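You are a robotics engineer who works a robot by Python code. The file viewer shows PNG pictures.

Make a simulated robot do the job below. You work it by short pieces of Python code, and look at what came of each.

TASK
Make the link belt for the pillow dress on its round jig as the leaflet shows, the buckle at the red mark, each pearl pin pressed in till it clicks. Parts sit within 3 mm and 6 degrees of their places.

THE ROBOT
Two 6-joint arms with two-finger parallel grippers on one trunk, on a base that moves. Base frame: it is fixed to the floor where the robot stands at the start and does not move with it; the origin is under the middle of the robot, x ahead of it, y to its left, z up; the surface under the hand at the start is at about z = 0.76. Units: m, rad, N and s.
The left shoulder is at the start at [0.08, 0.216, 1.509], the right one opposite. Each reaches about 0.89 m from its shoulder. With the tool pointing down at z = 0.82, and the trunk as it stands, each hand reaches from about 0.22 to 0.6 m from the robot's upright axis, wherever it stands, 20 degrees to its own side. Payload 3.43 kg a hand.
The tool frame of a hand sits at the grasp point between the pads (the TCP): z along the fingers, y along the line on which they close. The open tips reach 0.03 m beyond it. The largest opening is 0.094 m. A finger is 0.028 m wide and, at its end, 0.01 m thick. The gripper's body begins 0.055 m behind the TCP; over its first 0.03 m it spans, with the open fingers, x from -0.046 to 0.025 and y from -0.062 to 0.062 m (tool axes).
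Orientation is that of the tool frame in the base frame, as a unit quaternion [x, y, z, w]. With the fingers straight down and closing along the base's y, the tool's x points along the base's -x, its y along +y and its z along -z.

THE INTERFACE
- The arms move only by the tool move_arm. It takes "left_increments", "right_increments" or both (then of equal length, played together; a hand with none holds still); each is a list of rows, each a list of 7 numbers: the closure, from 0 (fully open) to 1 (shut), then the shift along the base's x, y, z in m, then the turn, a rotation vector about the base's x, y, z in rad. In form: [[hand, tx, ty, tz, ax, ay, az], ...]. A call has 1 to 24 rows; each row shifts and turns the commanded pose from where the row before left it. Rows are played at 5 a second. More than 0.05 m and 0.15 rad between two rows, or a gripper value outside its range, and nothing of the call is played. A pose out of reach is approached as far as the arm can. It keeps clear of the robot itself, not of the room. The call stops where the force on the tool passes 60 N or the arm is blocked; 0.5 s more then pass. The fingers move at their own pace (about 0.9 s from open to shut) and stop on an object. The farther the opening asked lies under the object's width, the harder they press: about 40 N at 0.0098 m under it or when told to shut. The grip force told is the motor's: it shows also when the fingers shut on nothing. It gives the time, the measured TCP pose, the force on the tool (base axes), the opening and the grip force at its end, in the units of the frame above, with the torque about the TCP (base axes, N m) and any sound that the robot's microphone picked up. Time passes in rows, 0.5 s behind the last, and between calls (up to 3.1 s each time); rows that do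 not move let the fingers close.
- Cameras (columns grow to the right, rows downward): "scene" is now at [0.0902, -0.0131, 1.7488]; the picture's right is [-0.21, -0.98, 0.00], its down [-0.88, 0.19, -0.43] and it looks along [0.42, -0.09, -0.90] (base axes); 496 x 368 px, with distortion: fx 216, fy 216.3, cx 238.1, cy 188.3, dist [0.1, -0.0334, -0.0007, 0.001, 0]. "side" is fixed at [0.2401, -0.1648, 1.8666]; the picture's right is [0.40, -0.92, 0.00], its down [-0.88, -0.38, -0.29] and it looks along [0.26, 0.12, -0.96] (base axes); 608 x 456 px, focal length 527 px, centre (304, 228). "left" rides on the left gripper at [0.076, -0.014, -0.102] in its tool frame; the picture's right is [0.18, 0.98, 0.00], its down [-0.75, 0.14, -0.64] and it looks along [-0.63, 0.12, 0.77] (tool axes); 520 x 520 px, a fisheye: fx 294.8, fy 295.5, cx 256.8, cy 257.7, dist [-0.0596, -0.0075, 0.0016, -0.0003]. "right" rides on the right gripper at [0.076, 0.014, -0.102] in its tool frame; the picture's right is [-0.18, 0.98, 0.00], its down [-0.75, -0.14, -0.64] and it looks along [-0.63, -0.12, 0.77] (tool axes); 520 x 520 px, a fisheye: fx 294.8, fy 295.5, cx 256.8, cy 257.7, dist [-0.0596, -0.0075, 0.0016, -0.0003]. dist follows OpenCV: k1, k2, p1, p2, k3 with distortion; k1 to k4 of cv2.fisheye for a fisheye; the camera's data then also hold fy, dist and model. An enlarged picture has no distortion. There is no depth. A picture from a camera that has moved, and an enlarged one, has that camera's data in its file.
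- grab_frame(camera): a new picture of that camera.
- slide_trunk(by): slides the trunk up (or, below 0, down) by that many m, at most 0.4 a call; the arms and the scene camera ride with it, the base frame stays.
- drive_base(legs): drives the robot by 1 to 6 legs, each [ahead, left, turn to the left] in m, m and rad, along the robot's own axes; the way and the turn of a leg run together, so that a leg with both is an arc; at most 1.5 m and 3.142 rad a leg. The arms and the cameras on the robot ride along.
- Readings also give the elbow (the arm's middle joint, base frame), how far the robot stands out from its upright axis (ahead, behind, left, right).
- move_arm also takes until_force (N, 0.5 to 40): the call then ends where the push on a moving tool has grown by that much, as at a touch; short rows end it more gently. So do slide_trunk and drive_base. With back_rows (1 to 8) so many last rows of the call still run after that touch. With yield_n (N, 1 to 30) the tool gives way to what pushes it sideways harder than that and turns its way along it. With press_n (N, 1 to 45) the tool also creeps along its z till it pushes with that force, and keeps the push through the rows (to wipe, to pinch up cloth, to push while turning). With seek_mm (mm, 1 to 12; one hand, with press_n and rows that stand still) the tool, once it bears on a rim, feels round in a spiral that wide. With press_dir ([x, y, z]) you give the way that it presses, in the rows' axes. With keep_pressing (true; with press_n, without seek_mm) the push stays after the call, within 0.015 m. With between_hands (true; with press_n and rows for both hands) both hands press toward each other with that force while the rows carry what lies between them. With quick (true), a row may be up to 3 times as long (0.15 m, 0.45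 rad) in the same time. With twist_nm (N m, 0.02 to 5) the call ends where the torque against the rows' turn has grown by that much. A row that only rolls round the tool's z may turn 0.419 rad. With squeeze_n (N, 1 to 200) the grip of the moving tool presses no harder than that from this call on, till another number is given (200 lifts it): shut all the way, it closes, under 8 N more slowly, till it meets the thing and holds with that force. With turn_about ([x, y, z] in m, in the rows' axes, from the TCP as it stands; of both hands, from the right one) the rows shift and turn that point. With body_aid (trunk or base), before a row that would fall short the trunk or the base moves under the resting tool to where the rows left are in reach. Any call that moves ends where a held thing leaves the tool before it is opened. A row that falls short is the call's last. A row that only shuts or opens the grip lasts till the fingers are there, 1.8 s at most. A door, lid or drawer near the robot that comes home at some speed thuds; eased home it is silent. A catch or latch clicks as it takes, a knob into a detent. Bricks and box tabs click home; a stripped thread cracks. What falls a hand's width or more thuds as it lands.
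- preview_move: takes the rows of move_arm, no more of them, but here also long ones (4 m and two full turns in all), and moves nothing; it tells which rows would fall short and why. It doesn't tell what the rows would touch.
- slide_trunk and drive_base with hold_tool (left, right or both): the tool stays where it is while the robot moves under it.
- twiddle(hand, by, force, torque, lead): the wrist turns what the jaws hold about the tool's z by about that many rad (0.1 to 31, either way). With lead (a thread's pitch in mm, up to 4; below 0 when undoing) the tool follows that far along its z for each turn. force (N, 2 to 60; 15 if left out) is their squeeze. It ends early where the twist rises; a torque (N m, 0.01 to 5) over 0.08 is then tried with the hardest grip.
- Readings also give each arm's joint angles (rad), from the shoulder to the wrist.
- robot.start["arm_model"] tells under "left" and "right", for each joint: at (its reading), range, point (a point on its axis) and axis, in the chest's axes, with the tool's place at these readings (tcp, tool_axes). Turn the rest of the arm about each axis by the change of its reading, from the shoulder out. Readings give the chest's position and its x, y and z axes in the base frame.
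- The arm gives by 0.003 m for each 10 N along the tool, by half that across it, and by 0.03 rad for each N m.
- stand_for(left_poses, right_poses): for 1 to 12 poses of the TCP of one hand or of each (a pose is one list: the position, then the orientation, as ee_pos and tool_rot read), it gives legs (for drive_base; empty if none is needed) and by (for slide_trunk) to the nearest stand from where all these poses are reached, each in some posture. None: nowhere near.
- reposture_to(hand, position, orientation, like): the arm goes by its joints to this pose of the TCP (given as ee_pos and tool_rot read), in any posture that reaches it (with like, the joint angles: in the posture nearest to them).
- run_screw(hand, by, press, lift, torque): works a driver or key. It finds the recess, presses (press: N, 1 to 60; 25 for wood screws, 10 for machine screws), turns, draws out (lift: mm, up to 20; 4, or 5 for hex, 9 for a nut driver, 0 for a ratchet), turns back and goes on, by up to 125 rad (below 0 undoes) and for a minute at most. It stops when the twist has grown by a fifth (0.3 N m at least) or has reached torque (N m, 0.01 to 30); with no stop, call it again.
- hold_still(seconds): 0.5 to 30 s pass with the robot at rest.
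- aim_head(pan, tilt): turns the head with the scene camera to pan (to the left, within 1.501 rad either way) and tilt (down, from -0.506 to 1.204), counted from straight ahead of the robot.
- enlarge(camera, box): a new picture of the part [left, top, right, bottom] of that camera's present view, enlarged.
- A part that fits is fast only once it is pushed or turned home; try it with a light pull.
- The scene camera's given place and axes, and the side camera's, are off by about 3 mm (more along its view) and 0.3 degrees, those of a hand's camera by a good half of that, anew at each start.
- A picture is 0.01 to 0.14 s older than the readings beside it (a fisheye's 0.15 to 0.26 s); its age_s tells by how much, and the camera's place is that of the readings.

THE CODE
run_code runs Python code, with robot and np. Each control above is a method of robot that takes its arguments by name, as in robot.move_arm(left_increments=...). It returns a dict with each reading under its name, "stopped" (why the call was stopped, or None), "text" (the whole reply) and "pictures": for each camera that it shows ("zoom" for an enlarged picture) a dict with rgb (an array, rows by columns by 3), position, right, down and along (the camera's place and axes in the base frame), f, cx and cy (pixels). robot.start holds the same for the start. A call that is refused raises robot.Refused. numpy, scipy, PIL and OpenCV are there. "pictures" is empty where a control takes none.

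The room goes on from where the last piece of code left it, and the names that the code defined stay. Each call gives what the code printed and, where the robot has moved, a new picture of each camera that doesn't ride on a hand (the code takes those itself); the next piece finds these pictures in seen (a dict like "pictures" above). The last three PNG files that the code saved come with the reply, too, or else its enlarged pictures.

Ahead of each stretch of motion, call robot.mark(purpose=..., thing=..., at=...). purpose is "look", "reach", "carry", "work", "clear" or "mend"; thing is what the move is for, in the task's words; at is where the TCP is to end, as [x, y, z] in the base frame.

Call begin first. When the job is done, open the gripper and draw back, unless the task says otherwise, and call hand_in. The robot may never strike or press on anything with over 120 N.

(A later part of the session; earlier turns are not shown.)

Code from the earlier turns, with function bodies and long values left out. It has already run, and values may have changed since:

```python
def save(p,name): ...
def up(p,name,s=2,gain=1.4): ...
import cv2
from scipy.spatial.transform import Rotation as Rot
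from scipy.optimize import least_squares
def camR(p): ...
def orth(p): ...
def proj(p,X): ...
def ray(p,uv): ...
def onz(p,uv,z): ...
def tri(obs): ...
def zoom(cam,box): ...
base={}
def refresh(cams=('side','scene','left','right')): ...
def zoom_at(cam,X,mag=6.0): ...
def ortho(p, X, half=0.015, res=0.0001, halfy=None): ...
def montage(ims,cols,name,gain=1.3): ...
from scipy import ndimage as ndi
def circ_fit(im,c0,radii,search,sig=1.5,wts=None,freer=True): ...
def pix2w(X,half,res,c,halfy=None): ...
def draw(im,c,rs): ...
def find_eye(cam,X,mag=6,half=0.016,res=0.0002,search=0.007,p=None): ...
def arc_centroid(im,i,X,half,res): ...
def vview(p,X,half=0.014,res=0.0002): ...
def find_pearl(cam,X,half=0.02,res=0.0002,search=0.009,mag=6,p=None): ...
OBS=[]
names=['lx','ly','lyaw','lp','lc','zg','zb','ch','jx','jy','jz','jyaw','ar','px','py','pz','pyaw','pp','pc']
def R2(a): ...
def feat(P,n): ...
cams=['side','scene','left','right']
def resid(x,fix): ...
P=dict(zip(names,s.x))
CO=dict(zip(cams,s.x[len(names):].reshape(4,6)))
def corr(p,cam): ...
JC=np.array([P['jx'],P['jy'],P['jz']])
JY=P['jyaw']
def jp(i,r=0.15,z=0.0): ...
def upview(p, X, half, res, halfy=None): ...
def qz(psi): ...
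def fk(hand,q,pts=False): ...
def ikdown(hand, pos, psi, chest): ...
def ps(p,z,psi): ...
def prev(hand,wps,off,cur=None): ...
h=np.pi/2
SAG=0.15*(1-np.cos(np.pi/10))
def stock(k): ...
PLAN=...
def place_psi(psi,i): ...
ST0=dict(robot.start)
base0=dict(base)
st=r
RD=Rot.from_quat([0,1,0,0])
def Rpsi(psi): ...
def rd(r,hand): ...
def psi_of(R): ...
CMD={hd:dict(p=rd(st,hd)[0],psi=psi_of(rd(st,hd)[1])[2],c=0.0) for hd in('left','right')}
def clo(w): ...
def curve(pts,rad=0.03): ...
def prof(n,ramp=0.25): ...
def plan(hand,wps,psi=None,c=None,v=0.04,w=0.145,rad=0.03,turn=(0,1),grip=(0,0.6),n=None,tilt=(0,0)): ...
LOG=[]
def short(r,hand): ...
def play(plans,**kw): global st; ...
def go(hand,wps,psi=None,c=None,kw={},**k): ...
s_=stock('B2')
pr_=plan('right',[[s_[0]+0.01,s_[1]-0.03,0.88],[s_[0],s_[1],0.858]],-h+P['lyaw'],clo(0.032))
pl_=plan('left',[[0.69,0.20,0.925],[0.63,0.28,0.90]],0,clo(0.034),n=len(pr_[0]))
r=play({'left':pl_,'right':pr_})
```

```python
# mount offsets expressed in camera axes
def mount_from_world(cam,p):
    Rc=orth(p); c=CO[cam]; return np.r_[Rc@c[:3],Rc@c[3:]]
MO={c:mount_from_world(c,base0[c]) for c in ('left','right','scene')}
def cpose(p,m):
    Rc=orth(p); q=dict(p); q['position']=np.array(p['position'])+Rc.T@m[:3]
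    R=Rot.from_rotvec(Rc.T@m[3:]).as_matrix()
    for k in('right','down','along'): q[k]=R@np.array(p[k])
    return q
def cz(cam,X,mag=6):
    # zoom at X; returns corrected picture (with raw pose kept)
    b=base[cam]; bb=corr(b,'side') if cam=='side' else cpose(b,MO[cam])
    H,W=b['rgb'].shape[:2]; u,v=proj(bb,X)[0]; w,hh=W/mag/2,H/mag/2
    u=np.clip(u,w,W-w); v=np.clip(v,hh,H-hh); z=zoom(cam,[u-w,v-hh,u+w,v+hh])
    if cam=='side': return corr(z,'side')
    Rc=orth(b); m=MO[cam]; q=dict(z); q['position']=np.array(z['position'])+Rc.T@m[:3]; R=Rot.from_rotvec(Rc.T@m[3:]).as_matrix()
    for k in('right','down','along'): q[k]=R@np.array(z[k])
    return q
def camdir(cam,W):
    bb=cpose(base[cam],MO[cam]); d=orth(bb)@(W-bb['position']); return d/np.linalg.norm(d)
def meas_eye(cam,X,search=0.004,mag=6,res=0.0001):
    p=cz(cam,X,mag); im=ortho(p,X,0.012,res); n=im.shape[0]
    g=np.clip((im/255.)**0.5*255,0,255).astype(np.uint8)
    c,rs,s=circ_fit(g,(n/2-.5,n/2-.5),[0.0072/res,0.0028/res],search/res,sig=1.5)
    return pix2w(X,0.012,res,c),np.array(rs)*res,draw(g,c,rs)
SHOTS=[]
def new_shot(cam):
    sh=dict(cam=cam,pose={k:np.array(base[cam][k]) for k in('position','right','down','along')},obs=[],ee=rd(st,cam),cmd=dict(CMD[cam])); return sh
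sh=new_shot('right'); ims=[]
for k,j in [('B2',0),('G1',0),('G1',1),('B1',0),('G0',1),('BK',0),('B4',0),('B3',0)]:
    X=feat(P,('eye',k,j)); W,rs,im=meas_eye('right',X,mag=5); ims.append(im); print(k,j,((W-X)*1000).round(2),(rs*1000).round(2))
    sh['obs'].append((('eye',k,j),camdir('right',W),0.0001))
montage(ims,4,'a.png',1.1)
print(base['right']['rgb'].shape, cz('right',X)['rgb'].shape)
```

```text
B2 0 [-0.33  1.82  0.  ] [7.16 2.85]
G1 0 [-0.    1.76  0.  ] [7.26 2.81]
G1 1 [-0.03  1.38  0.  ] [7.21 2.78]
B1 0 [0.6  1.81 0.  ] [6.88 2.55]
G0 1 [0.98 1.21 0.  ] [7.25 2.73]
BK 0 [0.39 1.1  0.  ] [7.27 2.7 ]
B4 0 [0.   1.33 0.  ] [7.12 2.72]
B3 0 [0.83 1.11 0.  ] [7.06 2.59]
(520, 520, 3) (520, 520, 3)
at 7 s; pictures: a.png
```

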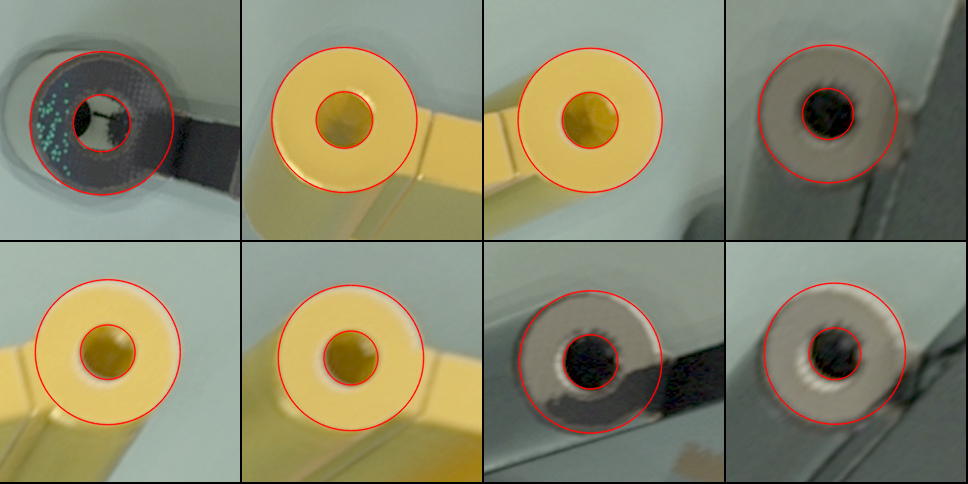

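```python
SHOTS=[sh]
# earlier observations as shots
SH0=[]
for cam in cams:
    b=base0[cam]; Rc=orth(b)
    SH0.append(dict(cam=cam,pose={k:np.array(b[k]) for k in('position','right','down','along')},obs=[(n,Rc@d,(0.0001 if cam=='side' else 0.0006 if (n[0]=='arc' and cam=='right') else 0.0002)) for n,c_,o,d in OBS if c_==cam]))
_feat=feat
def feat(P,n):
    if n[0]=='stud':
        a=np.pi+(n[1]+.5)*np.pi/5+P['jyaw']; return np.array([P['jx']+0.15*np.cos(a),P['jy']+0.15*np.sin(a),P['jz']])
    if n[0]=='jig': # painted point: angle index, radius, height
        a=np.pi+n[1]*np.pi/5+P['jyaw']; return np.array([P['jx']+n[2]*np.cos(a),P['jy']+n[2]*np.sin(a),P['jz']+n[3]])
    return _feat(P,n)
FIX={'ch':0.3*np.sin(np.pi/10),'lp':0.07,'pp':0.05,'pc':0.06}
def BA(sp=0.0005,sr=0.001,verbose=True):
    global P,MO,CO,JC,JY
    shots=SH0+SHOTS; nP=len(names)
    Rcs=[orth(s['pose']) for s in shots]
    def res(x):
        Pq=dict(zip(names,x)); M=x[nP:nP+24].reshape(4,6); N=x[nP+24:].reshape(-1,6); r=[]
        for s,Rc,nz in zip(shots,Rcs,N):
            m=M[cams.index(s['cam'])]+nz
            o=s['pose']['position']+Rc.T@m[:3]; Rw=Rc.T@Rot.from_rotvec(m[3:]).as_matrix()
            X=np.array([feat(Pq,ob[0]) for ob in s['obs']]); D=np.array([ob[1] for ob in s['obs']])@Rw.T; sg=np.array([ob[2] for ob in s['obs']])
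            r.append((np.cross(X-o,D)/sg[:,None]).ravel())
            k=0.01 if s['cam']=='side' else 1
            r.append(nz[:3]/(sp*k)); r.append(nz[3:]/(sr*k))
        for ci in range(4):
            k=1 if ci<2 else 0.55
            r.append(M[ci,:3]/(0.002*k)); r.append(M[ci,3:]/(0.0035*k))
        r.append([(Pq[kk]-v)/0.00002 for kk,v in FIX.items()])
        return np.concatenate(r)
    MO['side']=mount_from_world('side',base0['side'])
    x=np.r_[[P[n] for n in names],np.concatenate([MO[c] for c in cams]),np.zeros(6*len(shots))]
    s=least_squares(res,x,loss='soft_l1',x_scale=0.001,f_scale=2.0)
    P=dict(zip(names,s.x)); M=s.x[nP:nP+24].reshape(4,6); N=s.x[nP+24:].reshape(-1,6)
    for c,m in zip(cams,M): MO[c]=m
    Rc=orth(base0['side']); CO['side']=np.r_[Rc.T@MO['side'][:3],Rc.T@MO['side'][3:]]
    JC=np.array([P['jx'],P['jy'],P['jz']]); JY=P['jyaw']
    for sh_,nz in zip(shots,N): sh_['nz']=nz
    if verbose:
        sd=np.sqrt(np.diag(np.linalg.inv(s.jac.T@s.jac)))
        print({n:(round(v,4),round(e,4)) for n,v,e in zip(names,s.x.tolist(),sd.tolist()) if n not in FIX}); print('mounts',(M*1000).round(1).tolist()); print('mount sd',(sd[nP+12:nP+24]*1000).round(1)); print('shot noise',(N*1000).round(1).tolist(),'rms',np.sqrt(np.mean(s.fun**2)).round(2))
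BA()
def cam_in_tool(hand):
    p,R=rd(ST0,hand); b=base0[hand]; return R.inv().apply(b['position']-p), orth(b)@R.as_matrix()
for hd in('left','right'):
    print(cam_in_tool(hd)[1].round(4)); p,R=rd(st,hd); print((orth(base[hd])@R.as_matrix()).round(4))
    R_,=[fk(hd,st[hd+'_joint angles'])]; Cx=np.array(st['chest axes']).T
    print('fk',Cx@R_[0]+st['chest position'],p)
print(stock('B2'))
```

```text
{'lx': (0.4126, 0.0005), 'ly': (-0.3199, 0.0005), 'lyaw': (-0.0031, 0.0012), 'lc': (0.145, 0.0001), 'zg': (0.8101, 0.0009), 'zb': (0.7903, 0.0009), 'jx': (0.5511, 0.0006), 'jy': (-0.0754, 0.0005), 'jz': (0.7844, 0.001), 'jyaw': (-0.0031, 0.0012), 'ar': (0.128, 0.0001), 'px': (0.4319, 0.0008), 'py': (0.195, 0.0005), 'pz': (0.8119, 0.001), 'pyaw': (-0.0032, 0.0012)}
mounts [[0.6, -1.1, -2.5, 3.5, -3.5, 1.9], [-1.6, -2.6, -2.8, -2.1, -1.4, -3.6], [0.6, -0.2, 1.8, -0.7, 1.0, -0.5], [0.1, -2.1, -0.8, -1.0, -0.3, -2.7]]
mount sd [0.7 0.8 1.  1.5 1.3 1.2 0.5 0.8 0.8 1.  1.  1.2]
shot noise [[0.0, -0.0, -0.0, 0.0, -0.0, 0.0], [-0.1, -0.1, -0.1, -0.2, -0.1, -0.3], [0.1, -0.0, 0.3, -0.2, 0.3, -0.1], [-0.2, -0.1, -0.5, 0.3, 0.3, -0.1], [0.2, -0.2, 0.3, -0.6, -0.4, -0.5]] rms 0.42
[[ 1.863e-01  9.825e-01  1.000e-04]
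 [-7.534e-01  1.429e-01 -6.419e-01]
 [-6.307e-01  1.195e-01  7.668e-01]]
[[ 0.185   0.9827  0.0012]
 [-0.7546  0.1428 -0.6404]
 [-0.6295  0.1176  0.768 ]]
fk [0.63161836 0.27950869 0.89982597] [0.6325 0.2789 0.9005]
[[-1.834e-01  9.830e-01 -1.000e-04]
 [-7.534e-01 -1.406e-01 -6.423e-01]
 [-6.315e-01 -1.177e-01  7.664e-01]]
[[-1.832e-01  9.831e-01 -4.000e-04]
 [-7.532e-01 -1.406e-01 -6.426e-01]
 [-6.318e-01 -1.174e-01  7.662e-01]]
fk [ 0.40445384 -0.31973577  0.85745952] [ 0.4043 -0.3191  0.8571]
[ 0.40529317 -0.31988994  0.81014557]
at 7 s; pictures: none, as the robot has not moved
```

```python
a_=np.radians(10.57); t_=np.radians(40)
def mountR(hand):
    s=1 if hand=='right' else -1
    al=np.array([-np.sin(t_)*np.cos(a_),-s*np.sin(t_)*np.sin(a_),np.cos(t_)]); ri=np.array([-s*np.sin(a_),np.cos(a_),0]); return np.array([ri,np.cross(al,ri),al])
def mountp(hand): return np.array([0.0758,0.0142*(1 if hand=='right' else -1),-0.102])
def toolpose(hand,nz=None,b=None):
    b=b or base[hand]
    if nz is not None: b=cpose(b,nz)
    R=orth(b).T@mountR(hand); return np.array(b['position'])-R@mountp(hand),R
def rv(R): return (Rot.from_matrix(R)*RD.inv()).as_rotvec()
def yawtilt(R):
    z=R[:,2]; return np.arctan2(-R[1,0],-R[0,0]),np.array([z[1],-z[0]])   # tilt rotvec (x,y) of the tool from straight down
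tp,R=toolpose('right',sh['nz']); print(tp,yawtilt(R))
s_=stock('B2'); tgt=np.array([s_[0],s_[1],P['zg']+0.008])
est=(tp+np.array(st['right_ee_pos']))/2
d=tgt-est; print(d)
yw,tl=yawtilt(R)
r=go('right',[CMD['right']['p']+d],CMD['right']['psi']+(-h+P['lyaw']-yw),n=4,tilt=-tl,kw=dict(until_force=10))
if not r['stopped']:
    r=play({'right':([[1.0,0,0,0,0,0,0]],dict(CMD['right'],c=1.0))},squeeze_n=25)
refresh(); up(base['right'],'a.png',2,1.2); print(toolpose('right')[0],yawtilt(toolpose('right')[1]))
```

```text
[ 0.40470053 -0.31806596  0.85779126] (np.float64(-1.578863590954078), array([-0.00172943,  0.0016722 ]))
[ 0.00079291 -0.00130696 -0.03930007]
right t 9.1 pos [ 0.4053 -0.3218  0.8197] err mm [-0.2  0.   1. ] rot [ 0.      0.     -0.0013] F [0.1, 1.0, 0.4] T [-0.03, -0.02, -0.02] w 0.0315 gf 0.0 chest z 1.3809 stopped None ["right joints allow a turn about the tool's z of: [1.571, -4.363]"]
right t 10.4 pos [ 0.4057 -0.3217  0.8195] err mm [0.2 0.1 0.8] rot [-0.0014 -0.0014 -0.0013] F [0.1, -0.4, -0.1] T [-0.01, 0.03, 0.02] w 0.0069 gf 22.3 chest z 1.3809 stopped None ["right joints allow a turn about the tool's z of: [1.571, -4.363]"]
[ 0.40653746 -0.31889605  0.81990579] (np.float64(-1.5706764543014924), array([5.53956686e-05, 7.02247011e-04]))
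at 10 s; pictures: scene, side, a.png
```

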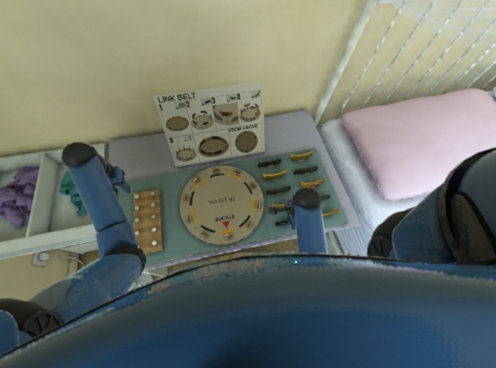

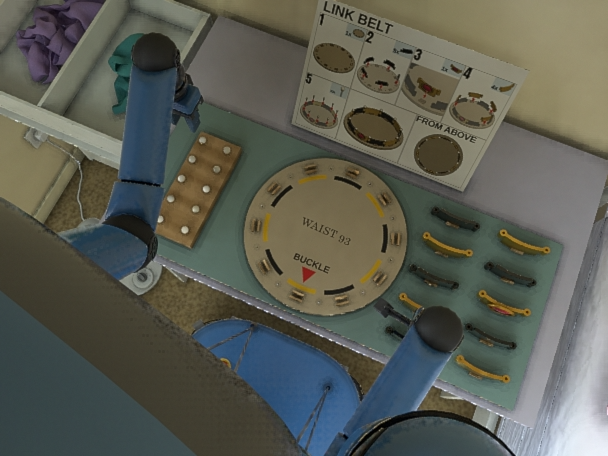

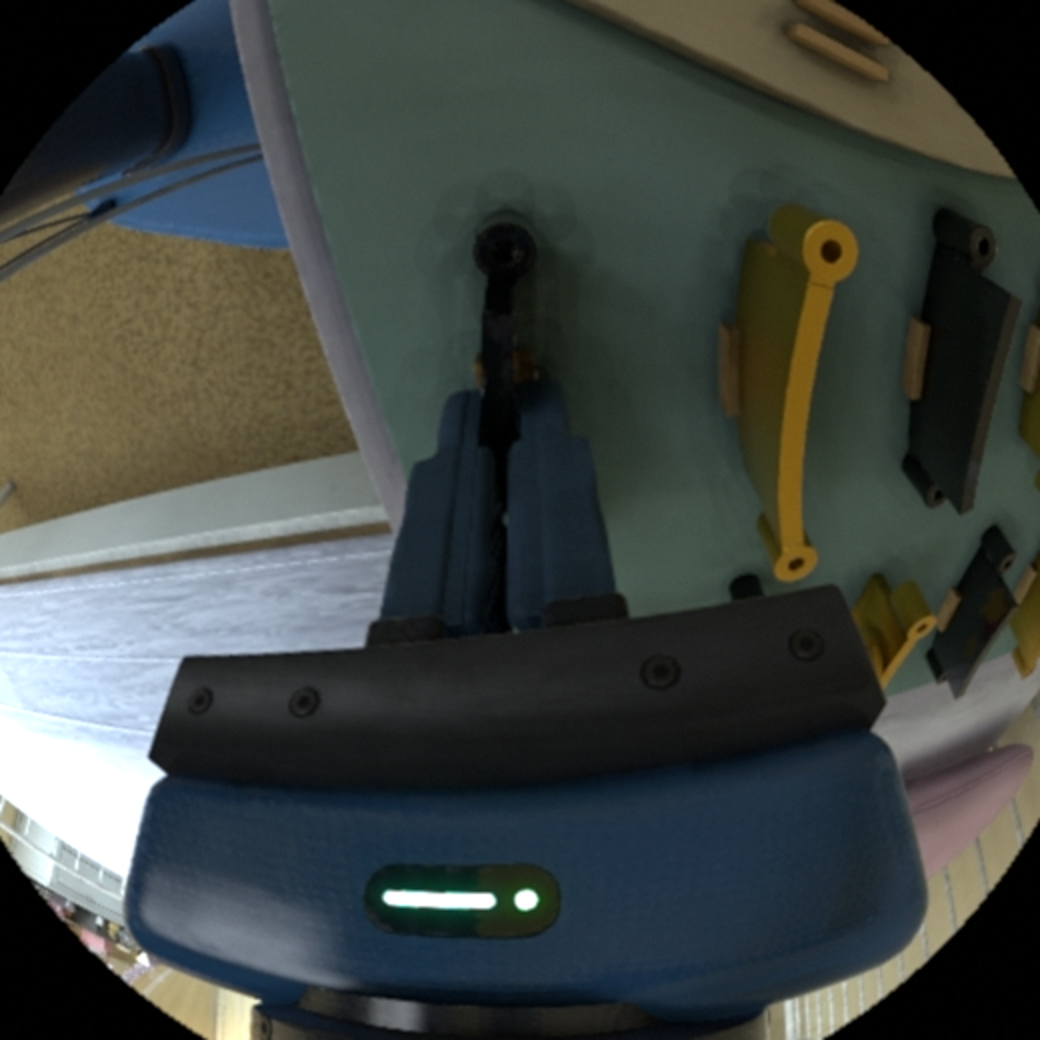

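```python
def eye_shot(cam,lst,mag=5,show='a.png'):
    sh=new_shot(cam); ims=[]
    for k,j in lst:
        X=feat(P,('eye',k,j)); W,rs,im=meas_eye(cam,X,mag=mag); ims.append(im); print(k,j,((W-X)*1000).round(2),(rs*1000).round(2))
        sh['obs'].append((('eye',k,j),camdir(cam,W),0.0001))
    if show: montage(ims,6,show,1.1)
    return sh
sh=eye_shot('right',[('G1',0),('G1',1),('B1',0),('BK',0),('B2',0)])
heldobs=sh['obs'].pop()
SHOTS.append(sh); BA(sp=0.001,sr=0.001)
for s in SHOTS:
    print('vis',toolpose('right',s['nz'],s['pose'])[0].round(4),'cam',toolpose('right',None,s['pose'])[0].round(4),'ee',s['ee'][0],'cmd',s['cmd']['p'].round(4))
R_=fk('right',st['right_joint angles']); print('fk',np.array(st['chest axes']).T@R_[0]+st['chest position'])
r=robot.grab_frame(camera='right'); print(r['text']); print(r['pictures']['right']['position'],base['right']['position'])
```

```text
G1 0 [0.25 0.13 0.  ] [7.23 2.79]
G1 1 [0.14 0.08 0.  ] [7.19 2.79]
B1 0 [ 0.68 -0.17  0.  ] [7.09 2.63]
BK 0 [ 0.17 -0.22  0.  ] [7.26 2.64]
B2 0 [0.3  0.34 0.  ] [7.14 2.85]
{'lx': (0.4125, 0.0007), 'ly': (-0.3204, 0.0007), 'lyaw': (-0.0036, 0.0012), 'lc': (0.145, 0.0001), 'zg': (0.81, 0.001), 'zb': (0.7902, 0.001), 'jx': (0.551, 0.0007), 'jy': (-0.0759, 0.0007), 'jz': (0.7843, 0.001), 'jyaw': (-0.0036, 0.0013), 'ar': (0.128, 0.0001), 'px': (0.432, 0.0009), 'py': (0.1945, 0.0007), 'pz': (0.8117, 0.001), 'pyaw': (-0.0037, 0.0013)}
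mounts [[0.8, -0.9, -2.5, 3.5, -3.3, 2.3], [-1.2, -2.2, -2.3, -2.1, -1.1, -3.2], [0.1, -0.2, 1.3, -0.6, 0.6, -0.3], [-0.0, -1.7, -0.5, -1.3, -0.7, -3.0]]
mount sd [0.9 0.9 1.1 1.6 1.3 1.3 0.7 0.9 0.8 0.9 1.  1.2]
shot noise [[0.0, -0.0, -0.0, 0.0, -0.0, 0.0], [-0.3, -0.5, -0.5, -0.2, -0.1, -0.2], [0.1, -0.2, 1.0, -0.2, 0.2, -0.1], [-0.4, -0.8, -1.0, 0.5, 0.1, 0.4], [0.4, -0.3, 0.4, -0.5, -0.4, 0.1], [-0.0, -0.0, 0.2, -0.4, 0.1, -1.2]] rms 0.41
vis [ 0.4049 -0.318   0.8577] cam [ 0.4046 -0.3179  0.8581] ee [ 0.4043 -0.3191  0.8571] cmd [ 0.4047 -0.3205  0.858 ]
vis [ 0.4065 -0.319   0.8198] cam [ 0.4065 -0.3189  0.8199] ee [ 0.4057 -0.3217  0.8195] cmd [ 0.4055 -0.3218  0.8187]
fk [ 0.40597759 -0.3208744   0.81945479]
taken
[ 0.4208 -0.2431  0.9219] [ 0.4208 -0.2431  0.9219]
at 10 s; pictures: a.png
```

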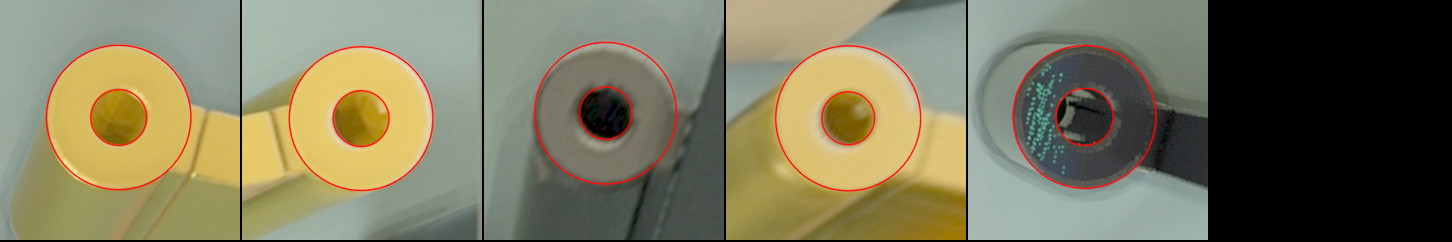

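```python
def hand_cam(hand,nz=None):
    m=MO[hand]+(0 if nz is None else nz); return cpose(base[hand],m)
def tframe(hand,nz=None):
    b=hand_cam(hand,nz); R=orth(b).T@mountR(hand); return np.array(b['position'])-R@mountp(hand),R   # frame fixed to the real camera
def edge1(prof_,sign,lo,hi):
    g=sign*np.gradient(ndi.gaussian_filter1d(prof_,1.5)); i=lo+int(np.argmax(g[lo:hi])); i=min(max(i,1),len(g)-2)
    den=g[i-1]-2*g[i]+g[i+1]; return i+(0.5*(g[i-1]-g[i+1])/den if den<0 else 0),g[i]
HA=14/36
def arc_end(cam,i,sg,mag=6):
    X=feat(P,('jig',i+sg*HA,0.1295,0)); p=cz(cam,X,mag); res=0.0001
    t=(np.arange(200)-99.5)*res; a0=np.pi+(i+sg*HA)*np.pi/5+JY
    rr=0.1295+t[:,None]; aa=a0+sg*t[None,:]/0.1295
    G=np.stack([JC[0]+rr*np.cos(aa),JC[1]+rr*np.sin(aa),JC[2]+0*rr*aa],-1)
    uv=proj(p,G.reshape(-1,3)).reshape(200,200,2).astype(np.float32)-.5
    im=cv2.remap(np.asarray(p['rgb']).astype(np.uint8),uv[...,0],uv[...,1],cv2.INTER_CUBIC); f=im.astype(float)
    s=-f.mean(2) if i%2 else (f[...,0]-f[...,2])/(f[...,0]+f[...,2]+5)*200
    pr=s[:,15:70].mean(1); e0,g0=edge1(pr,1,20,90); e1,g1=edge1(pr,-1,110,180); rc=(e0+e1)/2
    pt=s[int(rc)-25:int(rc)+25].mean(0); e2,g2=edge1(pt,-1,65,135); wd=(e1-e0)*res
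    dr=(rc-99.5)*res; dt=(e2-99.5)*res-(wd-0.009)/2
    ins=f[int(rc)-25:int(rc)+25,15:int(e2)-15].reshape(-1,3); out=f[int(rc)-25:int(rc)+25,int(e2)+15:int(e2)+35].reshape(-1,3).mean(0); mi=ins.mean(0)
    ok=abs(wd-0.009)<0.0005 and min(g0,g1,g2)>0.45*max(g0,g1,g2) and min(g0,g1,g2)>1.0 and out[0]>out[2] and ((mi.mean()<0.5*out.mean()) if i%2 else (mi[2]<0.5*mi[0] and mi[0]>0.9*out[0]))
    a=a0+sg*dt/0.1295; W=JC+np.array([(0.1295+dr)*np.cos(a),(0.1295+dr)*np.sin(a),0])
    return ok,W,dr,dt,wd,im
out=[]
for i in range(10):
    for sg in(-1,1):
        ok,W,dr,dt,wd,im=arc_end('side',i,sg); out.append((ok,dr*1000,dt*1000,wd*1000))
print(np.round(out,2).T)
def jig_shot(cam,verbose=True):
    sh=new_shot(cam); b=hand_cam(cam); res=[]
    tp,R=tframe(cam)
    for i in range(10):
        for sg in(-1,1):
            X=feat(P,('jig',i+sg*HA,0.1295,0)); u,v=proj(b,X)[0]
            if not(12<u<508 and 12<v<300) or np.hypot(u-257,v-258)>295: continue
            ok,W,dr,dt,wd,im=arc_end(cam,i,sg)
            if ok: sh['obs'].append((('jig',i+sg*HA,0.1295,0),camdir(cam,W),0.00012)); res.append((i,sg,*((W-X)[:2]*1000).round(2).tolist()))
    if verbose: print(res)
    return sh
# link in hand
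def link_in_hand(hand,Eworld,nz,side):
    tp,R=tframe(hand,nz); return R.T@(Eworld-tp)
b=hand_cam('right',sh['nz']); d=orth(b).T@heldobs[1]; Ew=b['position']+d*(P['zb']-b['position'][2])/d[2]
Et=link_in_hand('right',Ew,sh['nz'],0); print('eye in tool',Et)
HELD=dict(E=Et,sgn=1,eye_h=0.020)   # sgn: tool-y side on which the eyes lie
def link_mid(H):  # middle of the wall's foot, tool frame
    return H['E']+np.array([-0.046353,-H['sgn']*SAG,H['eye_h']])
print('mid',link_mid(HELD))
def aim(hand,Mt,target,psi,nz=None):
    # command that brings tool point Mt to target with tool yaw psi
    tp,R=tframe(hand,nz); Rn=orth(base[hand]).T@mountR(hand) if nz is None else orth(cpose(base[hand],nz)).T@mountR(hand)
    yw,tl=yawtilt(Rn); dpsi=(psi-yw+np.pi)%(2*np.pi)-np.pi
    if abs(CMD[hand]['psi']+dpsi-psi)>1: dpsi+=2*np.pi*np.round((psi-CMD[hand]['psi']-dpsi)/(2*np.pi))
    D=Rpsi(psi).as_matrix()@Rn.T; tpn=toolpose(hand,nz)[0]
    Mw=tp+R@Mt; new_tcp=target-D@(Mw-tpn)
    return CMD[hand]['p']+new_tcp-tpn,CMD[hand]['psi']+dpsi,-tl,Mw
i=1; psi=place_psi(-h,i)+JY
pc,ps_,tl,Mw=aim('right',link_mid(HELD),jp(i,0.15,0.014),psi); print(pc,ps_,tl,Mw)
robot.mark(purpose='carry',thing='black link',at=(pc-[0,0,0.014]).tolist())
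p0=CMD['right']['p']
r=go('right',[p0+[0,0,0.05],[pc[0],pc[1],p0[2]+0.05],pc],ps_,v=0.03,rad=0.025,turn=(0.25,0.9))
refresh(); up(base['right'],'a.png',2,1.2)
sh=jig_shot('right')
```

```text
[[ 1.    1.    0.    1.    1.    1.    0.    1.    1.    1.    1.    1.
   1.    1.    1.    0.    1.    1.    1.    0.  ]
 [-0.25 -0.26 -0.24 -0.37 -0.33 -0.29 -0.27 -0.34 -0.37 -0.24 -0.26 -0.25
  -0.23 -0.38 -0.32 -0.28 -0.32 -0.32 -0.36 -0.22]
 [-0.05 -0.03 -0.29 -0.01 -0.19 -0.37 -0.35 -0.17 -0.03 -0.29 -0.03 -0.03
  -0.34  0.03 -0.2  -0.36 -0.36 -0.17  0.01 -0.28]
 [ 9.27  9.25  9.59  9.21  9.25  9.38  9.63  9.49  8.94  9.31  9.45  9.48
   9.43  8.9   9.47  9.62  9.35  9.25  9.2   9.61]]
eye in tool [0.04371151 0.00626852 0.02888358]
mid [-0.00264149 -0.001073    0.04888358]
[ 0.4284715  -0.16488258  0.84656978] -0.9449258996027547 [-5.53956686e-05 -7.02247011e-04] [ 0.40543193 -0.32012963  0.77040124]
right t 12.7 pos [ 0.4292 -0.1642  0.8476] err mm [0.7 0.7 1. ] rot [ 0.     -0.0045  0.0006] F [1.0, -0.2, 0.2] T [-0.01, -0.03, -0.05] w 0.0068 gf 22.6 chest z 1.3809 stopped None ["right joints allow a turn about the tool's z of: [1.571, -4.363]"]
[(0, -1, 1.95, 0.22), (0, 1, 1.81, 0.45), (1, 1, 1.47, 0.92), (2, -1, 1.48, 0.81), (2, 1, 0.52, 1.06), (4, -1, 0.32, 0.53), (4, 1, 0.66, 0.08), (5, -1, 0.9, -0.0)]
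at 13 s; pictures: scene, side, a.png
```

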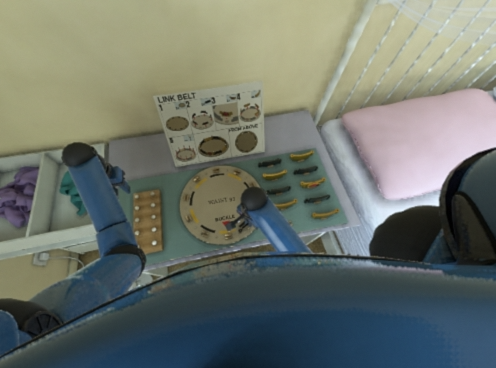

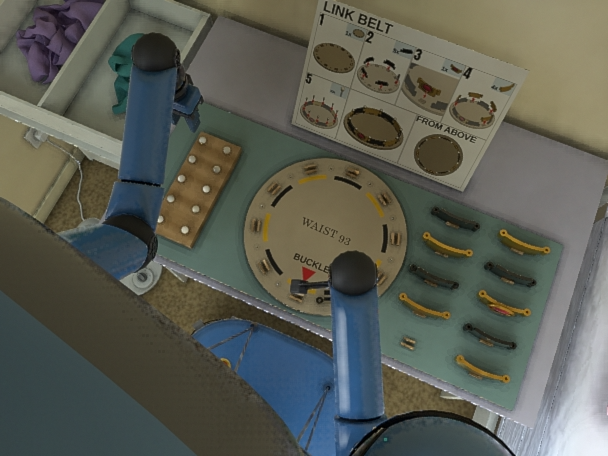

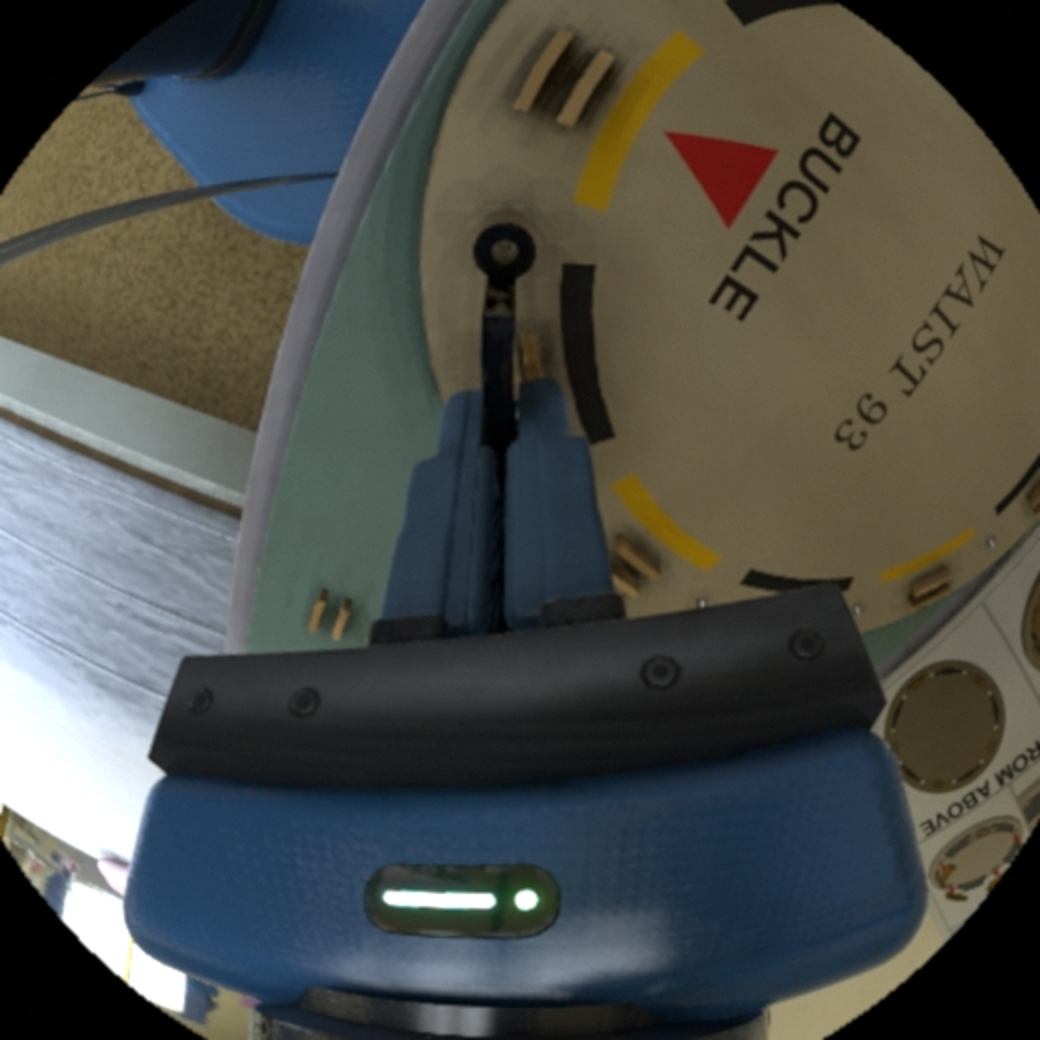

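```python
import inspect
RA=0.1292
def arc_end(cam,i,sg,mag=6):
    X=feat(P,('jig',i+sg*HA,RA,0)); p=cz(cam,X,mag); res=0.0001
    t=(np.arange(200)-99.5)*res; a0=np.pi+(i+sg*HA)*np.pi/5+JY
    rr=RA+t[:,None]; aa=a0+sg*t[None,:]/RA
    G=np.stack([JC[0]+rr*np.cos(aa),JC[1]+rr*np.sin(aa),JC[2]+0*rr*aa],-1)
    uv=proj(p,G.reshape(-1,3)).reshape(200,200,2).astype(np.float32)-.5
    im=cv2.remap(np.asarray(p['rgb']).astype(np.uint8),uv[...,0],uv[...,1],cv2.INTER_CUBIC); f=im.astype(float)
    s=-f.mean(2) if i%2 else (f[...,0]-f[...,2])
    pr=s[:,15:70].mean(1); e0,g0=edge1(pr,1,20,90); e1,g1=edge1(pr,-1,110,180); rc=(e0+e1)/2
    pt=s[int(rc)-25:int(rc)+25].mean(0); e2,g2=edge1(pt,-1,65,135); wd=(e1-e0)*res
    dr=(rc-99.5)*res; dt=(e2-99.5)*res-(wd-0.0093)/2
    ins=f[int(rc)-25:int(rc)+25,15:int(e2)-15].reshape(-1,3); out=f[int(rc)-25:int(rc)+25,int(e2)+15:int(e2)+35].reshape(-1,3).mean(0); mi=ins.mean(0)
    ok=abs(wd-0.0093)<0.0005 and min(g0,g1,g2)>0.4*max(g0,g1,g2) and min(g0,g1,g2)>1.0 and out[0]>out[2] and ((mi.mean()<0.55*out.mean()) if i%2 else (mi[2]<0.5*mi[0] and mi[0]>0.9*out[0]))
    a=a0+sg*dt/RA; W=JC+np.array([(RA+dr)*np.cos(a),(RA+dr)*np.sin(a),0])
    return ok,W,dr,dt,wd,im
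def jig_shot(cam,verbose=True):
    sh=new_shot(cam); b=hand_cam(cam); res=[]
    for i in range(10):
        for sg in(-1,1):
            X=feat(P,('jig',i+sg*HA,RA,0)); u,v=proj(b,X)[0]
            if not(12<u<508 and 12<v<300) or np.hypot(u-257,v-258)>295: continue
            ok,W,dr,dt,wd,im=arc_end(cam,i,sg); dist=np.linalg.norm(X-b['position'])
            if ok: sh['obs'].append((('jig',i+sg*HA,RA,0),camdir(cam,W),0.0001*dist/0.17)); res.append((i,sg,*((W-X)[:2]*1000).round(2).tolist()))
    if verbose: print(res)
    return sh
def pnp(sh,sp=0.001,sr=0.0015,verbose=True):
    Rc=orth(sh['pose']); X=np.array([feat(P,o[0]) for o in sh['obs']]); D=np.array([o[1] for o in sh['obs']]); sg=np.array([o[2] for o in sh['obs']])
    def res(nz):
        m=MO[sh['cam']]+nz; o=sh['pose']['position']+Rc.T@m[:3]; Rw=Rc.T@Rot.from_rotvec(m[3:]).as_matrix()
        return np.r_[(np.cross(X-o,D@Rw.T)/sg[:,None]).ravel(),nz[:3]/sp,nz[3:]/sr]
    s=least_squares(res,np.zeros(6),loss='soft_l1',x_scale=0.001,f_scale=2.0); sh['nz']=s.x
    if verbose: print('pnp n',len(X),'nz',(s.x*1000).round(2),'res',np.linalg.norm(s.fun[:-6].reshape(-1,3),axis=1).round(1))
    return s.x
sh=jig_shot('right'); pnp(sh)
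SHOTS.append(sh); BA(sp=0.0007,sr=0.001); pnp(sh)
for s in SHOTS:
    print('vis',toolpose('right',s['nz'],s['pose'])[0].round(4),'cam',toolpose('right',None,s['pose'])[0].round(4),'ee',s['ee'][0],'cmd',s['cmd']['p'].round(4))
R_=fk('right',st['right_joint angles']); print('fk',np.array(st['chest axes']).T@R_[0]+st['chest position'])
def held_eye(hand,H,nz=None):
    tp,R=tframe(hand); X=tp+R@H['E']; W,rs,im=meas_eye(hand,X,mag=6); Et=R.T@(W-tp); print('held eye shift',((Et-H['E'])*1000).round(2),(rs*1000).round(2)); return Et,im
b=cpose(SHOTS[1]['pose'],MO['right']+SHOTS[1]['nz']); d=orth(b).T@heldobs[1]; Ew=b['position']+d*(P['zb']-b['position'][2])/d[2]
R=orth(b).T@mountR('right'); tp=b['position']-R@mountp('right'); HELD['E']=R.T@(Ew-tp); print(HELD['E'])
Et,im=held_eye('right',HELD)
tp,R=tframe('right',sh['nz']); Mw=tp+R@link_mid(HELD); print('mid err',((Mw-jp(1))*1000).round(2),'eye err',((tp+R@HELD['E']-jp(0.5))*1000).round(2),yawtilt(R),psi)
X=jp(0.5,0.15,0.01); up(cz('right',X,5),'b.png',2,1.8)
```

```text
[(0, -1, 1.7, 0.44), (0, 1, 1.56, 0.23), (1, -1, 1.49, 0.24), (1, 1, 1.39, 0.59), (2, -1, 1.09, 0.68), (2, 1, 0.69, 0.74), (3, -1, 0.96, 0.59), (4, -1, 0.44, 0.24), (4, 1, 0.96, 0.0), (5, -1, 1.14, -0.22)]
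pnp n 10 nz [-1.46 -0.45 -0.76 -2.74  0.16 -1.89] res [1.7 1.1 1.3 1.2 1.  1.2 0.8 0.9 0.3 1. ]
{'lx': (0.4129, 0.0006), 'ly': (-0.32, 0.0006), 'lyaw': (-0.0038, 0.0012), 'lc': (0.145, 0.0001), 'zg': (0.81, 0.001), 'zb': (0.7902, 0.001), 'jx': (0.5515, 0.0006), 'jy': (-0.0755, 0.0005), 'jz': (0.7842, 0.001), 'jyaw': (-0.0039, 0.0012), 'ar': (0.128, 0.0001), 'px': (0.4326, 0.0008), 'py': (0.1949, 0.0006), 'pz': (0.8117, 0.001), 'pyaw': (-0.004, 0.0012)}
mounts [[0.7, -1.4, -2.3, 3.5, -3.3, 2.6], [-1.8, -2.8, -2.4, -2.1, -1.0, -3.0], [0.3, -0.0, 2.0, -1.0, 0.6, -0.1], [0.0, -2.1, -0.8, -2.1, -0.8, -3.2]]
mount sd [0.8 0.9 1.1 1.6 1.3 1.2 0.6 0.8 0.8 0.8 1.  1.1]
shot noise [[0.0, -0.0, -0.0, 0.0, -0.0, 0.0], [-0.2, -0.3, -0.3, -0.2, -0.1, -0.2], [0.1, -0.0, 0.7, -0.3, 0.1, -0.0], [-0.0, -0.3, -0.6, 0.8, 0.1, 0.8], [0.6, -0.3, 0.4, -0.1, -0.5, 0.4], [0.3, 0.0, 0.2, -0.1, -0.0, -0.9], [-1.0, -0.1, -0.4, -1.4, 0.2, -1.2]] rms 0.46
pnp n 10 nz [-0.92 -0.25 -0.45 -2.38  0.04 -1.41] res [1.5 1.1 1.3 1.2 1.  1.1 0.9 0.9 0.3 1. ]
vis [ 0.4051 -0.3181  0.8576] cam [ 0.4046 -0.3179  0.8581] ee [ 0.4043 -0.3191  0.8571] cmd [ 0.4047 -0.3205  0.858 ]
vis [ 0.4068 -0.3191  0.8197] cam [ 0.4065 -0.3189  0.8199] ee [ 0.4057 -0.3217  0.8195] cmd [ 0.4055 -0.3218  0.8187]
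vis [ 0.4292 -0.1621  0.8479] cam [ 0.4301 -0.1619  0.8476] ee [ 0.4292 -0.1642  0.8476] cmd [ 0.4285 -0.1649  0.8466]
fk [ 0.4290219  -0.16445561  0.84747282]
[0.04371029 0.00626822 0.02888856]
held eye shift [ 0.02 -0.   -0.  ] [7.12 2.83]
mid err [-0.9  -0.12 14.3 ] eye err [-1.08 -0.12 34.11] (np.float64(-0.9418094720896012), array([-0.0049221 ,  0.00039474])) -0.9460815786105281
at 13 s; pictures: b.png
```

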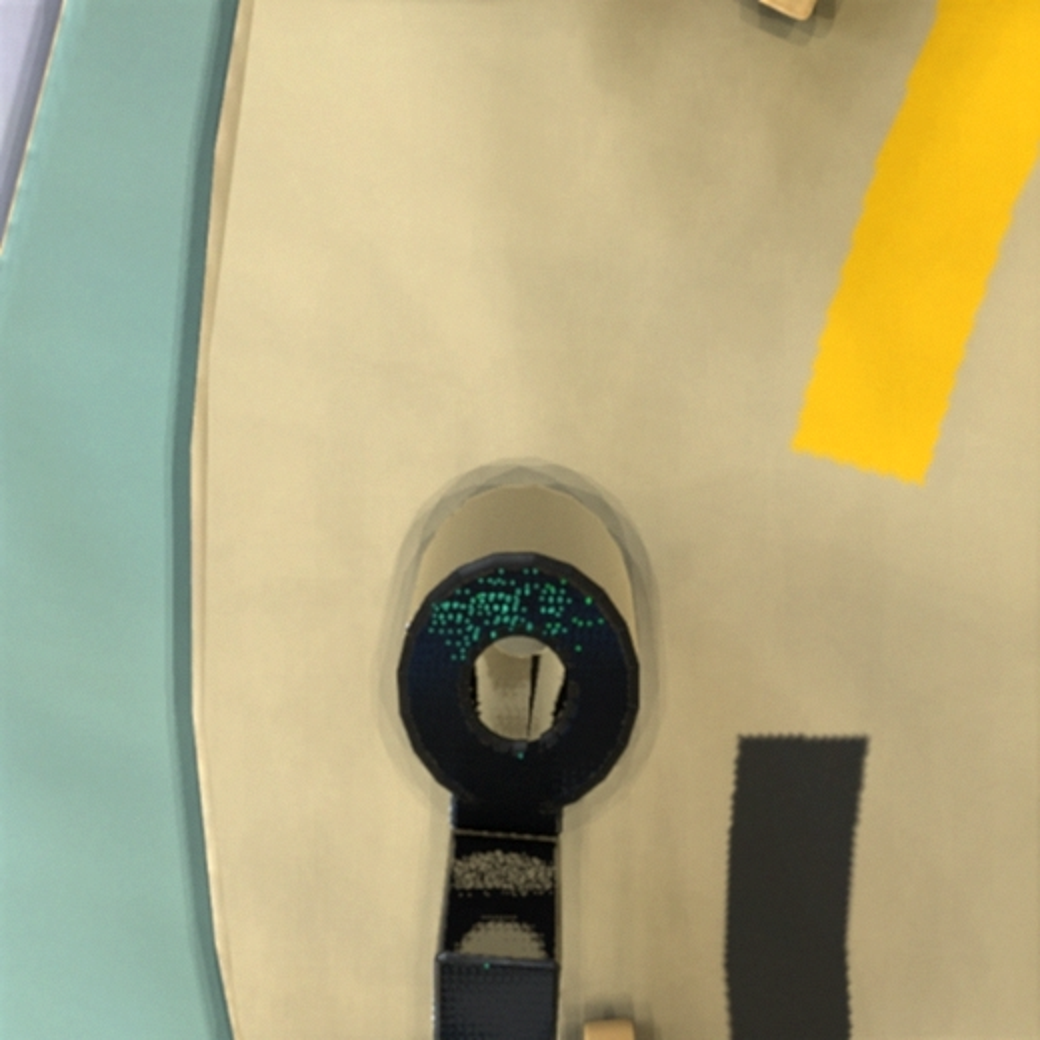

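```python
def tool_ortho(hand,c,hx,hy,res=0.0001,mag=3.5):
    tp,R=tframe(hand); p=cz(hand,tp+R@np.array(c),mag)
    n=int(round(2*hx/res)); m=int(round(2*hy/res))
    xs=c[0]+hx-(np.arange(n)+.5)*res; ys=c[1]-hy+(np.arange(m)+.5)*res
    G=np.stack(np.broadcast_arrays(xs[:,None],ys[None,:],c[2]),-1).reshape(-1,3)@R.T+tp
    uv=proj(p,G).reshape(n,m,2).astype(np.float32)-.5
    im=cv2.remap(np.asarray(p['rgb']).astype(np.uint8),uv[...,0],uv[...,1],cv2.INTER_CUBIC)
    return np.clip((im/255.)**0.5*255,0,255).astype(np.uint8),(lambda x,y:((y-c[1]+hy)/res-.5,(c[0]+hx-x)/res-.5))
def show_held(hand,H,name=None):
    M=link_mid(H); im,f=tool_ortho(hand,[0.022,0,M[2]-0.04],0.034,0.018); im2=im.copy()
    for rr in(0.1465,0.1535):
        for a in np.radians(np.arange(-6,15.1,1.0)):
            u,v=f(M[0]+rr*np.sin(a),M[1]+H['sgn']*(0.15-rr*np.cos(a))); cv2.circle(im2,(int(u*16),int(v*16)),20,(255,0,0),-1,cv2.LINE_AA,4)
    if name: montage([im,im2],2,name,1.2)
    return im2
show_held('right',HELD,'a.png');
```

```text
at 13 s; pictures: a.png
```

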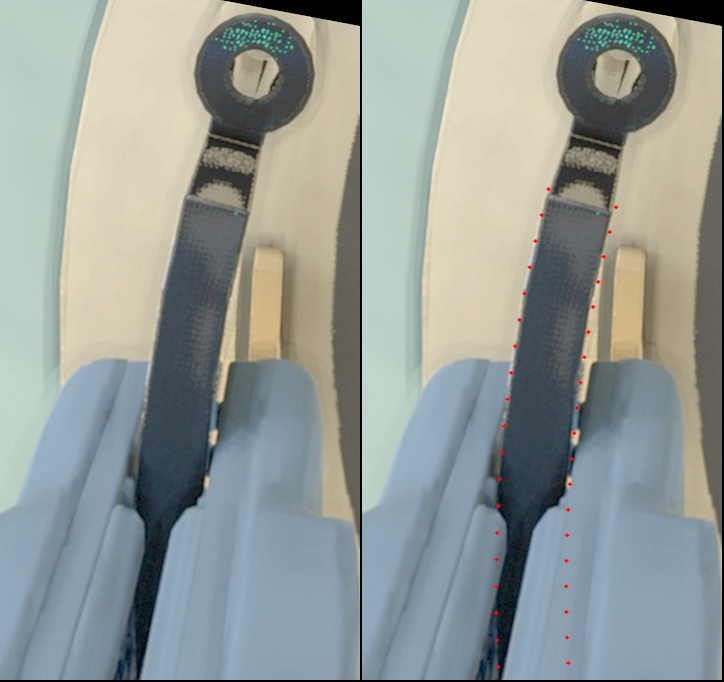

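```python
def seat(hand,H,i,psi,nz,over=0.0015,uf=5,lead=0.011):
    M=link_mid(H); pc,ps_,tl,Mw=aim(hand,M,jp(i,0.15,0),psi,nz); C=CMD[hand]
    print('corr mm',((pc-C['p'])*1000).round(2),'dpsi',round(ps_-C['psi'],4),'tilt',tl.round(4))
    d=pc-C['p']; z1=d[2]+lead
    rows=[[1.0,d[0],d[1],min(z1,0),tl[0],tl[1],ps_-C['psi']]]; rem=d[2]-over-min(z1,0); n=int(np.ceil(-rem/0.0035))
    rows+=[[1.0,0,0,rem/n,0,0,0]]*n
    rows=[[float(x) for x in q] for q in rows]
    r=play({hand:(rows,dict(p=pc-[0,0,over],psi=ps_,c=1.0))},until_force=uf)
    return r
def check_held(hand,H,i):
    refresh((hand,)); sh=jig_shot(hand,False); pnp(sh); Et,im=held_eye(hand,H); H2=dict(H,E=Et)
    tp,R=tframe(hand,sh['nz']); Mw=tp+R@link_mid(H2); e=Mw-jp(i); a=np.pi+i*np.pi/5+JY
    print('foot err radial,tang,z mm',(np.r_[R2(-a)@e[:2],e[2]]*1000).round(2),'yaw',round((yawtilt(R)[0]-a)%np.pi-h,4),'tilt',yawtilt(R)[1].round(4),'cam tcp',toolpose(hand)[0].round(4))
    return sh
r=seat('right',HELD,1,psi,sh['nz'])
sh=check_held('right',HELD,1); up(base['right'],'a.png',2,1.3)
```

```text
corr mm [  0.96   0.03 -14.3 ] dpsi -0.0023 tilt [0.0018 0.0012]
right t 13.9 pos [ 0.4304 -0.1635  0.8419] err mm [ 1.   1.3 11.1] rot [ 0.0009 -0.0018  0.002 ] F [0.2, -0.5, 2.0] T [-0.02, 0.02, -0.01] w 0.0068 gf 22.6 chest z 1.3809 stopped stopped in row 4 (right hand): the force on the tool changed by as much as was asked; the commanded pose now lies on the row's line, as far along as the tool got ["right joints allow a turn about the tool's z of: [1.571, -4.363]", "stopped in row 4 (right hand): the force on the tool changed by as much as was asked; the commanded pose now lies on the row's line, as far along as the tool got"]
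pnp n 9 nz [-0.48  0.13  0.09 -1.05  1.05  0.33] res [0.9 0.7 0.6 0.8 0.5 1.5 0.3 0.3 1. ]
held eye shift [ 0.02 -0.02 -0.  ] [7.12 2.82]
foot err radial,tang,z mm [-0.8  -0.34  8.16] yaw 0.0025 tilt [-0.0049 -0.0006] cam tcp [ 0.4307 -0.1608  0.8417]
at 14 s; pictures: scene, side, a.png
```

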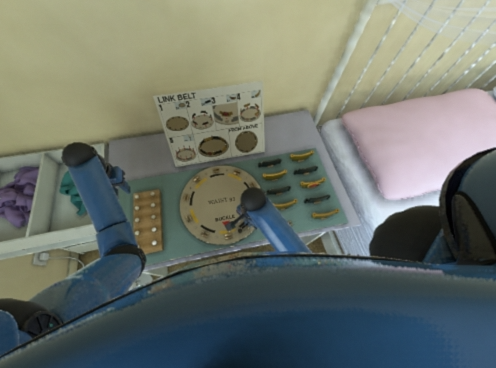

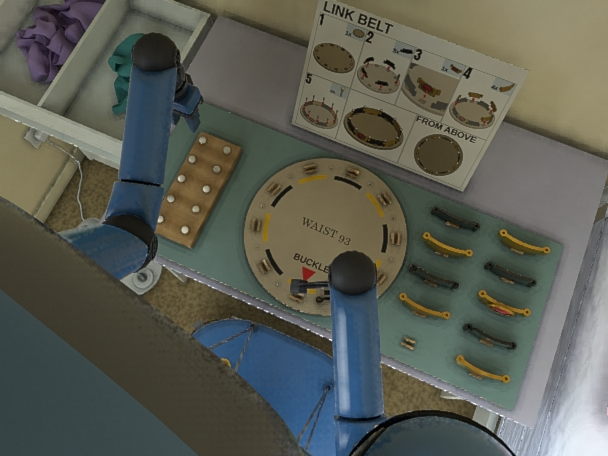

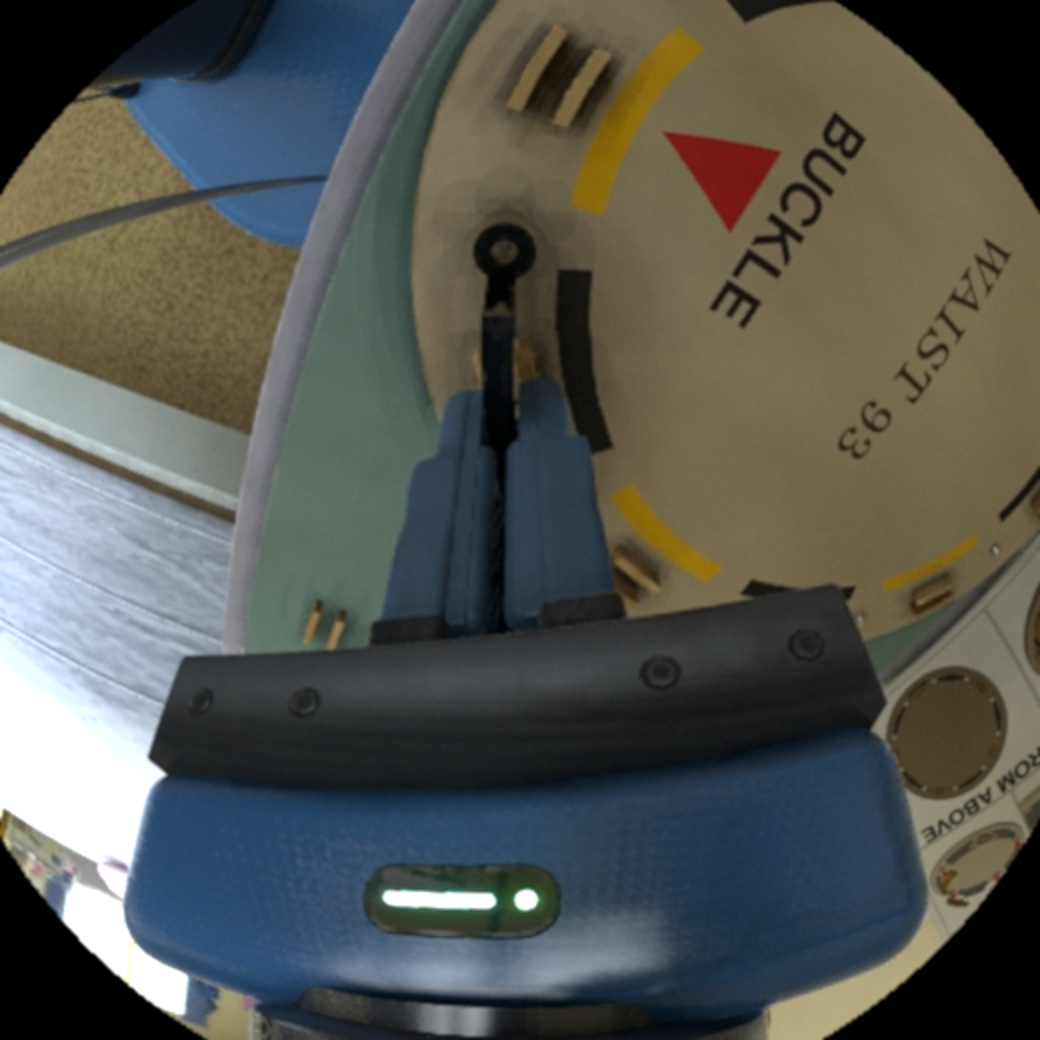

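```python
def resync(hand):
    CMD[hand]['p']=CMD[hand]['p'].copy(); CMD[hand]['p'][2]=toolpose(hand)[0][2]-0.001
resync('right')
def seat2(hand,H,i,psi,nz,over=0.0015,uf=5,lift=0.0008):
    M=link_mid(H); pc,ps_,tl,Mw=aim(hand,M,jp(i,0.15,0),psi,nz); C=CMD[hand]; d=pc-C['p']
    print('corr mm',(d*1000).round(2),'dpsi',round(ps_-C['psi'],4),'tilt',tl.round(4))
    rows=[[1.0,d[0],d[1],lift,0,0,ps_-C['psi']]]; rem=d[2]-over-lift; n=int(np.ceil(-rem/0.003))
    rows+=[[1.0,0,0,rem/n,0,0,0]]*n
    return play({hand:([[float(x) for x in q] for q in rows],dict(p=pc-[0,0,over],psi=ps_,c=1.0))},until_force=uf)
r=seat2('right',HELD,1,psi,sh['nz'])
sh=check_held('right',HELD,1); up(base['right'],'a.png',2,1.3)
```

```text
corr mm [-0.37 -0.82 -8.16] dpsi -0.0002 tilt [0.0018 0.0022]
right t 15.2 pos [ 0.4293 -0.164   0.8412] err mm [ 0.2  1.7 10.1] rot [-0.0009 -0.0027  0.0023] F [0.1, -0.4, 0.8] T [-0.03, 0.0, -0.03] w 0.0068 gf 22.6 chest z 1.3809 stopped stopped in row 4 (right hand): the force on the tool changed by as much as was asked; the commanded pose now lies on the row's line, as far along as the tool got ["right joints allow a turn about the tool's z of: [1.571, -4.363]", "stopped in row 4 (right hand): the force on the tool changed by as much as was asked; the commanded pose now lies on the row's line, as far along as the tool got"]
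pnp n 10 nz [-0.19 -0.83  0.23 -0.61  0.38 -1.13] res [1.1 0.6 1.4 4.7 0.4 1.3 1.1 0.8 0.7 1.1]
held eye shift [ 0.02 -0.02 -0.  ] [7.12 2.82]
foot err radial,tang,z mm [ 0.59 -0.1   8.11] yaw 0.002 tilt [-0.0035  0.0003] cam tcp [ 0.4299 -0.1626  0.8424]
at 15 s; pictures: scene, side, a.png
```

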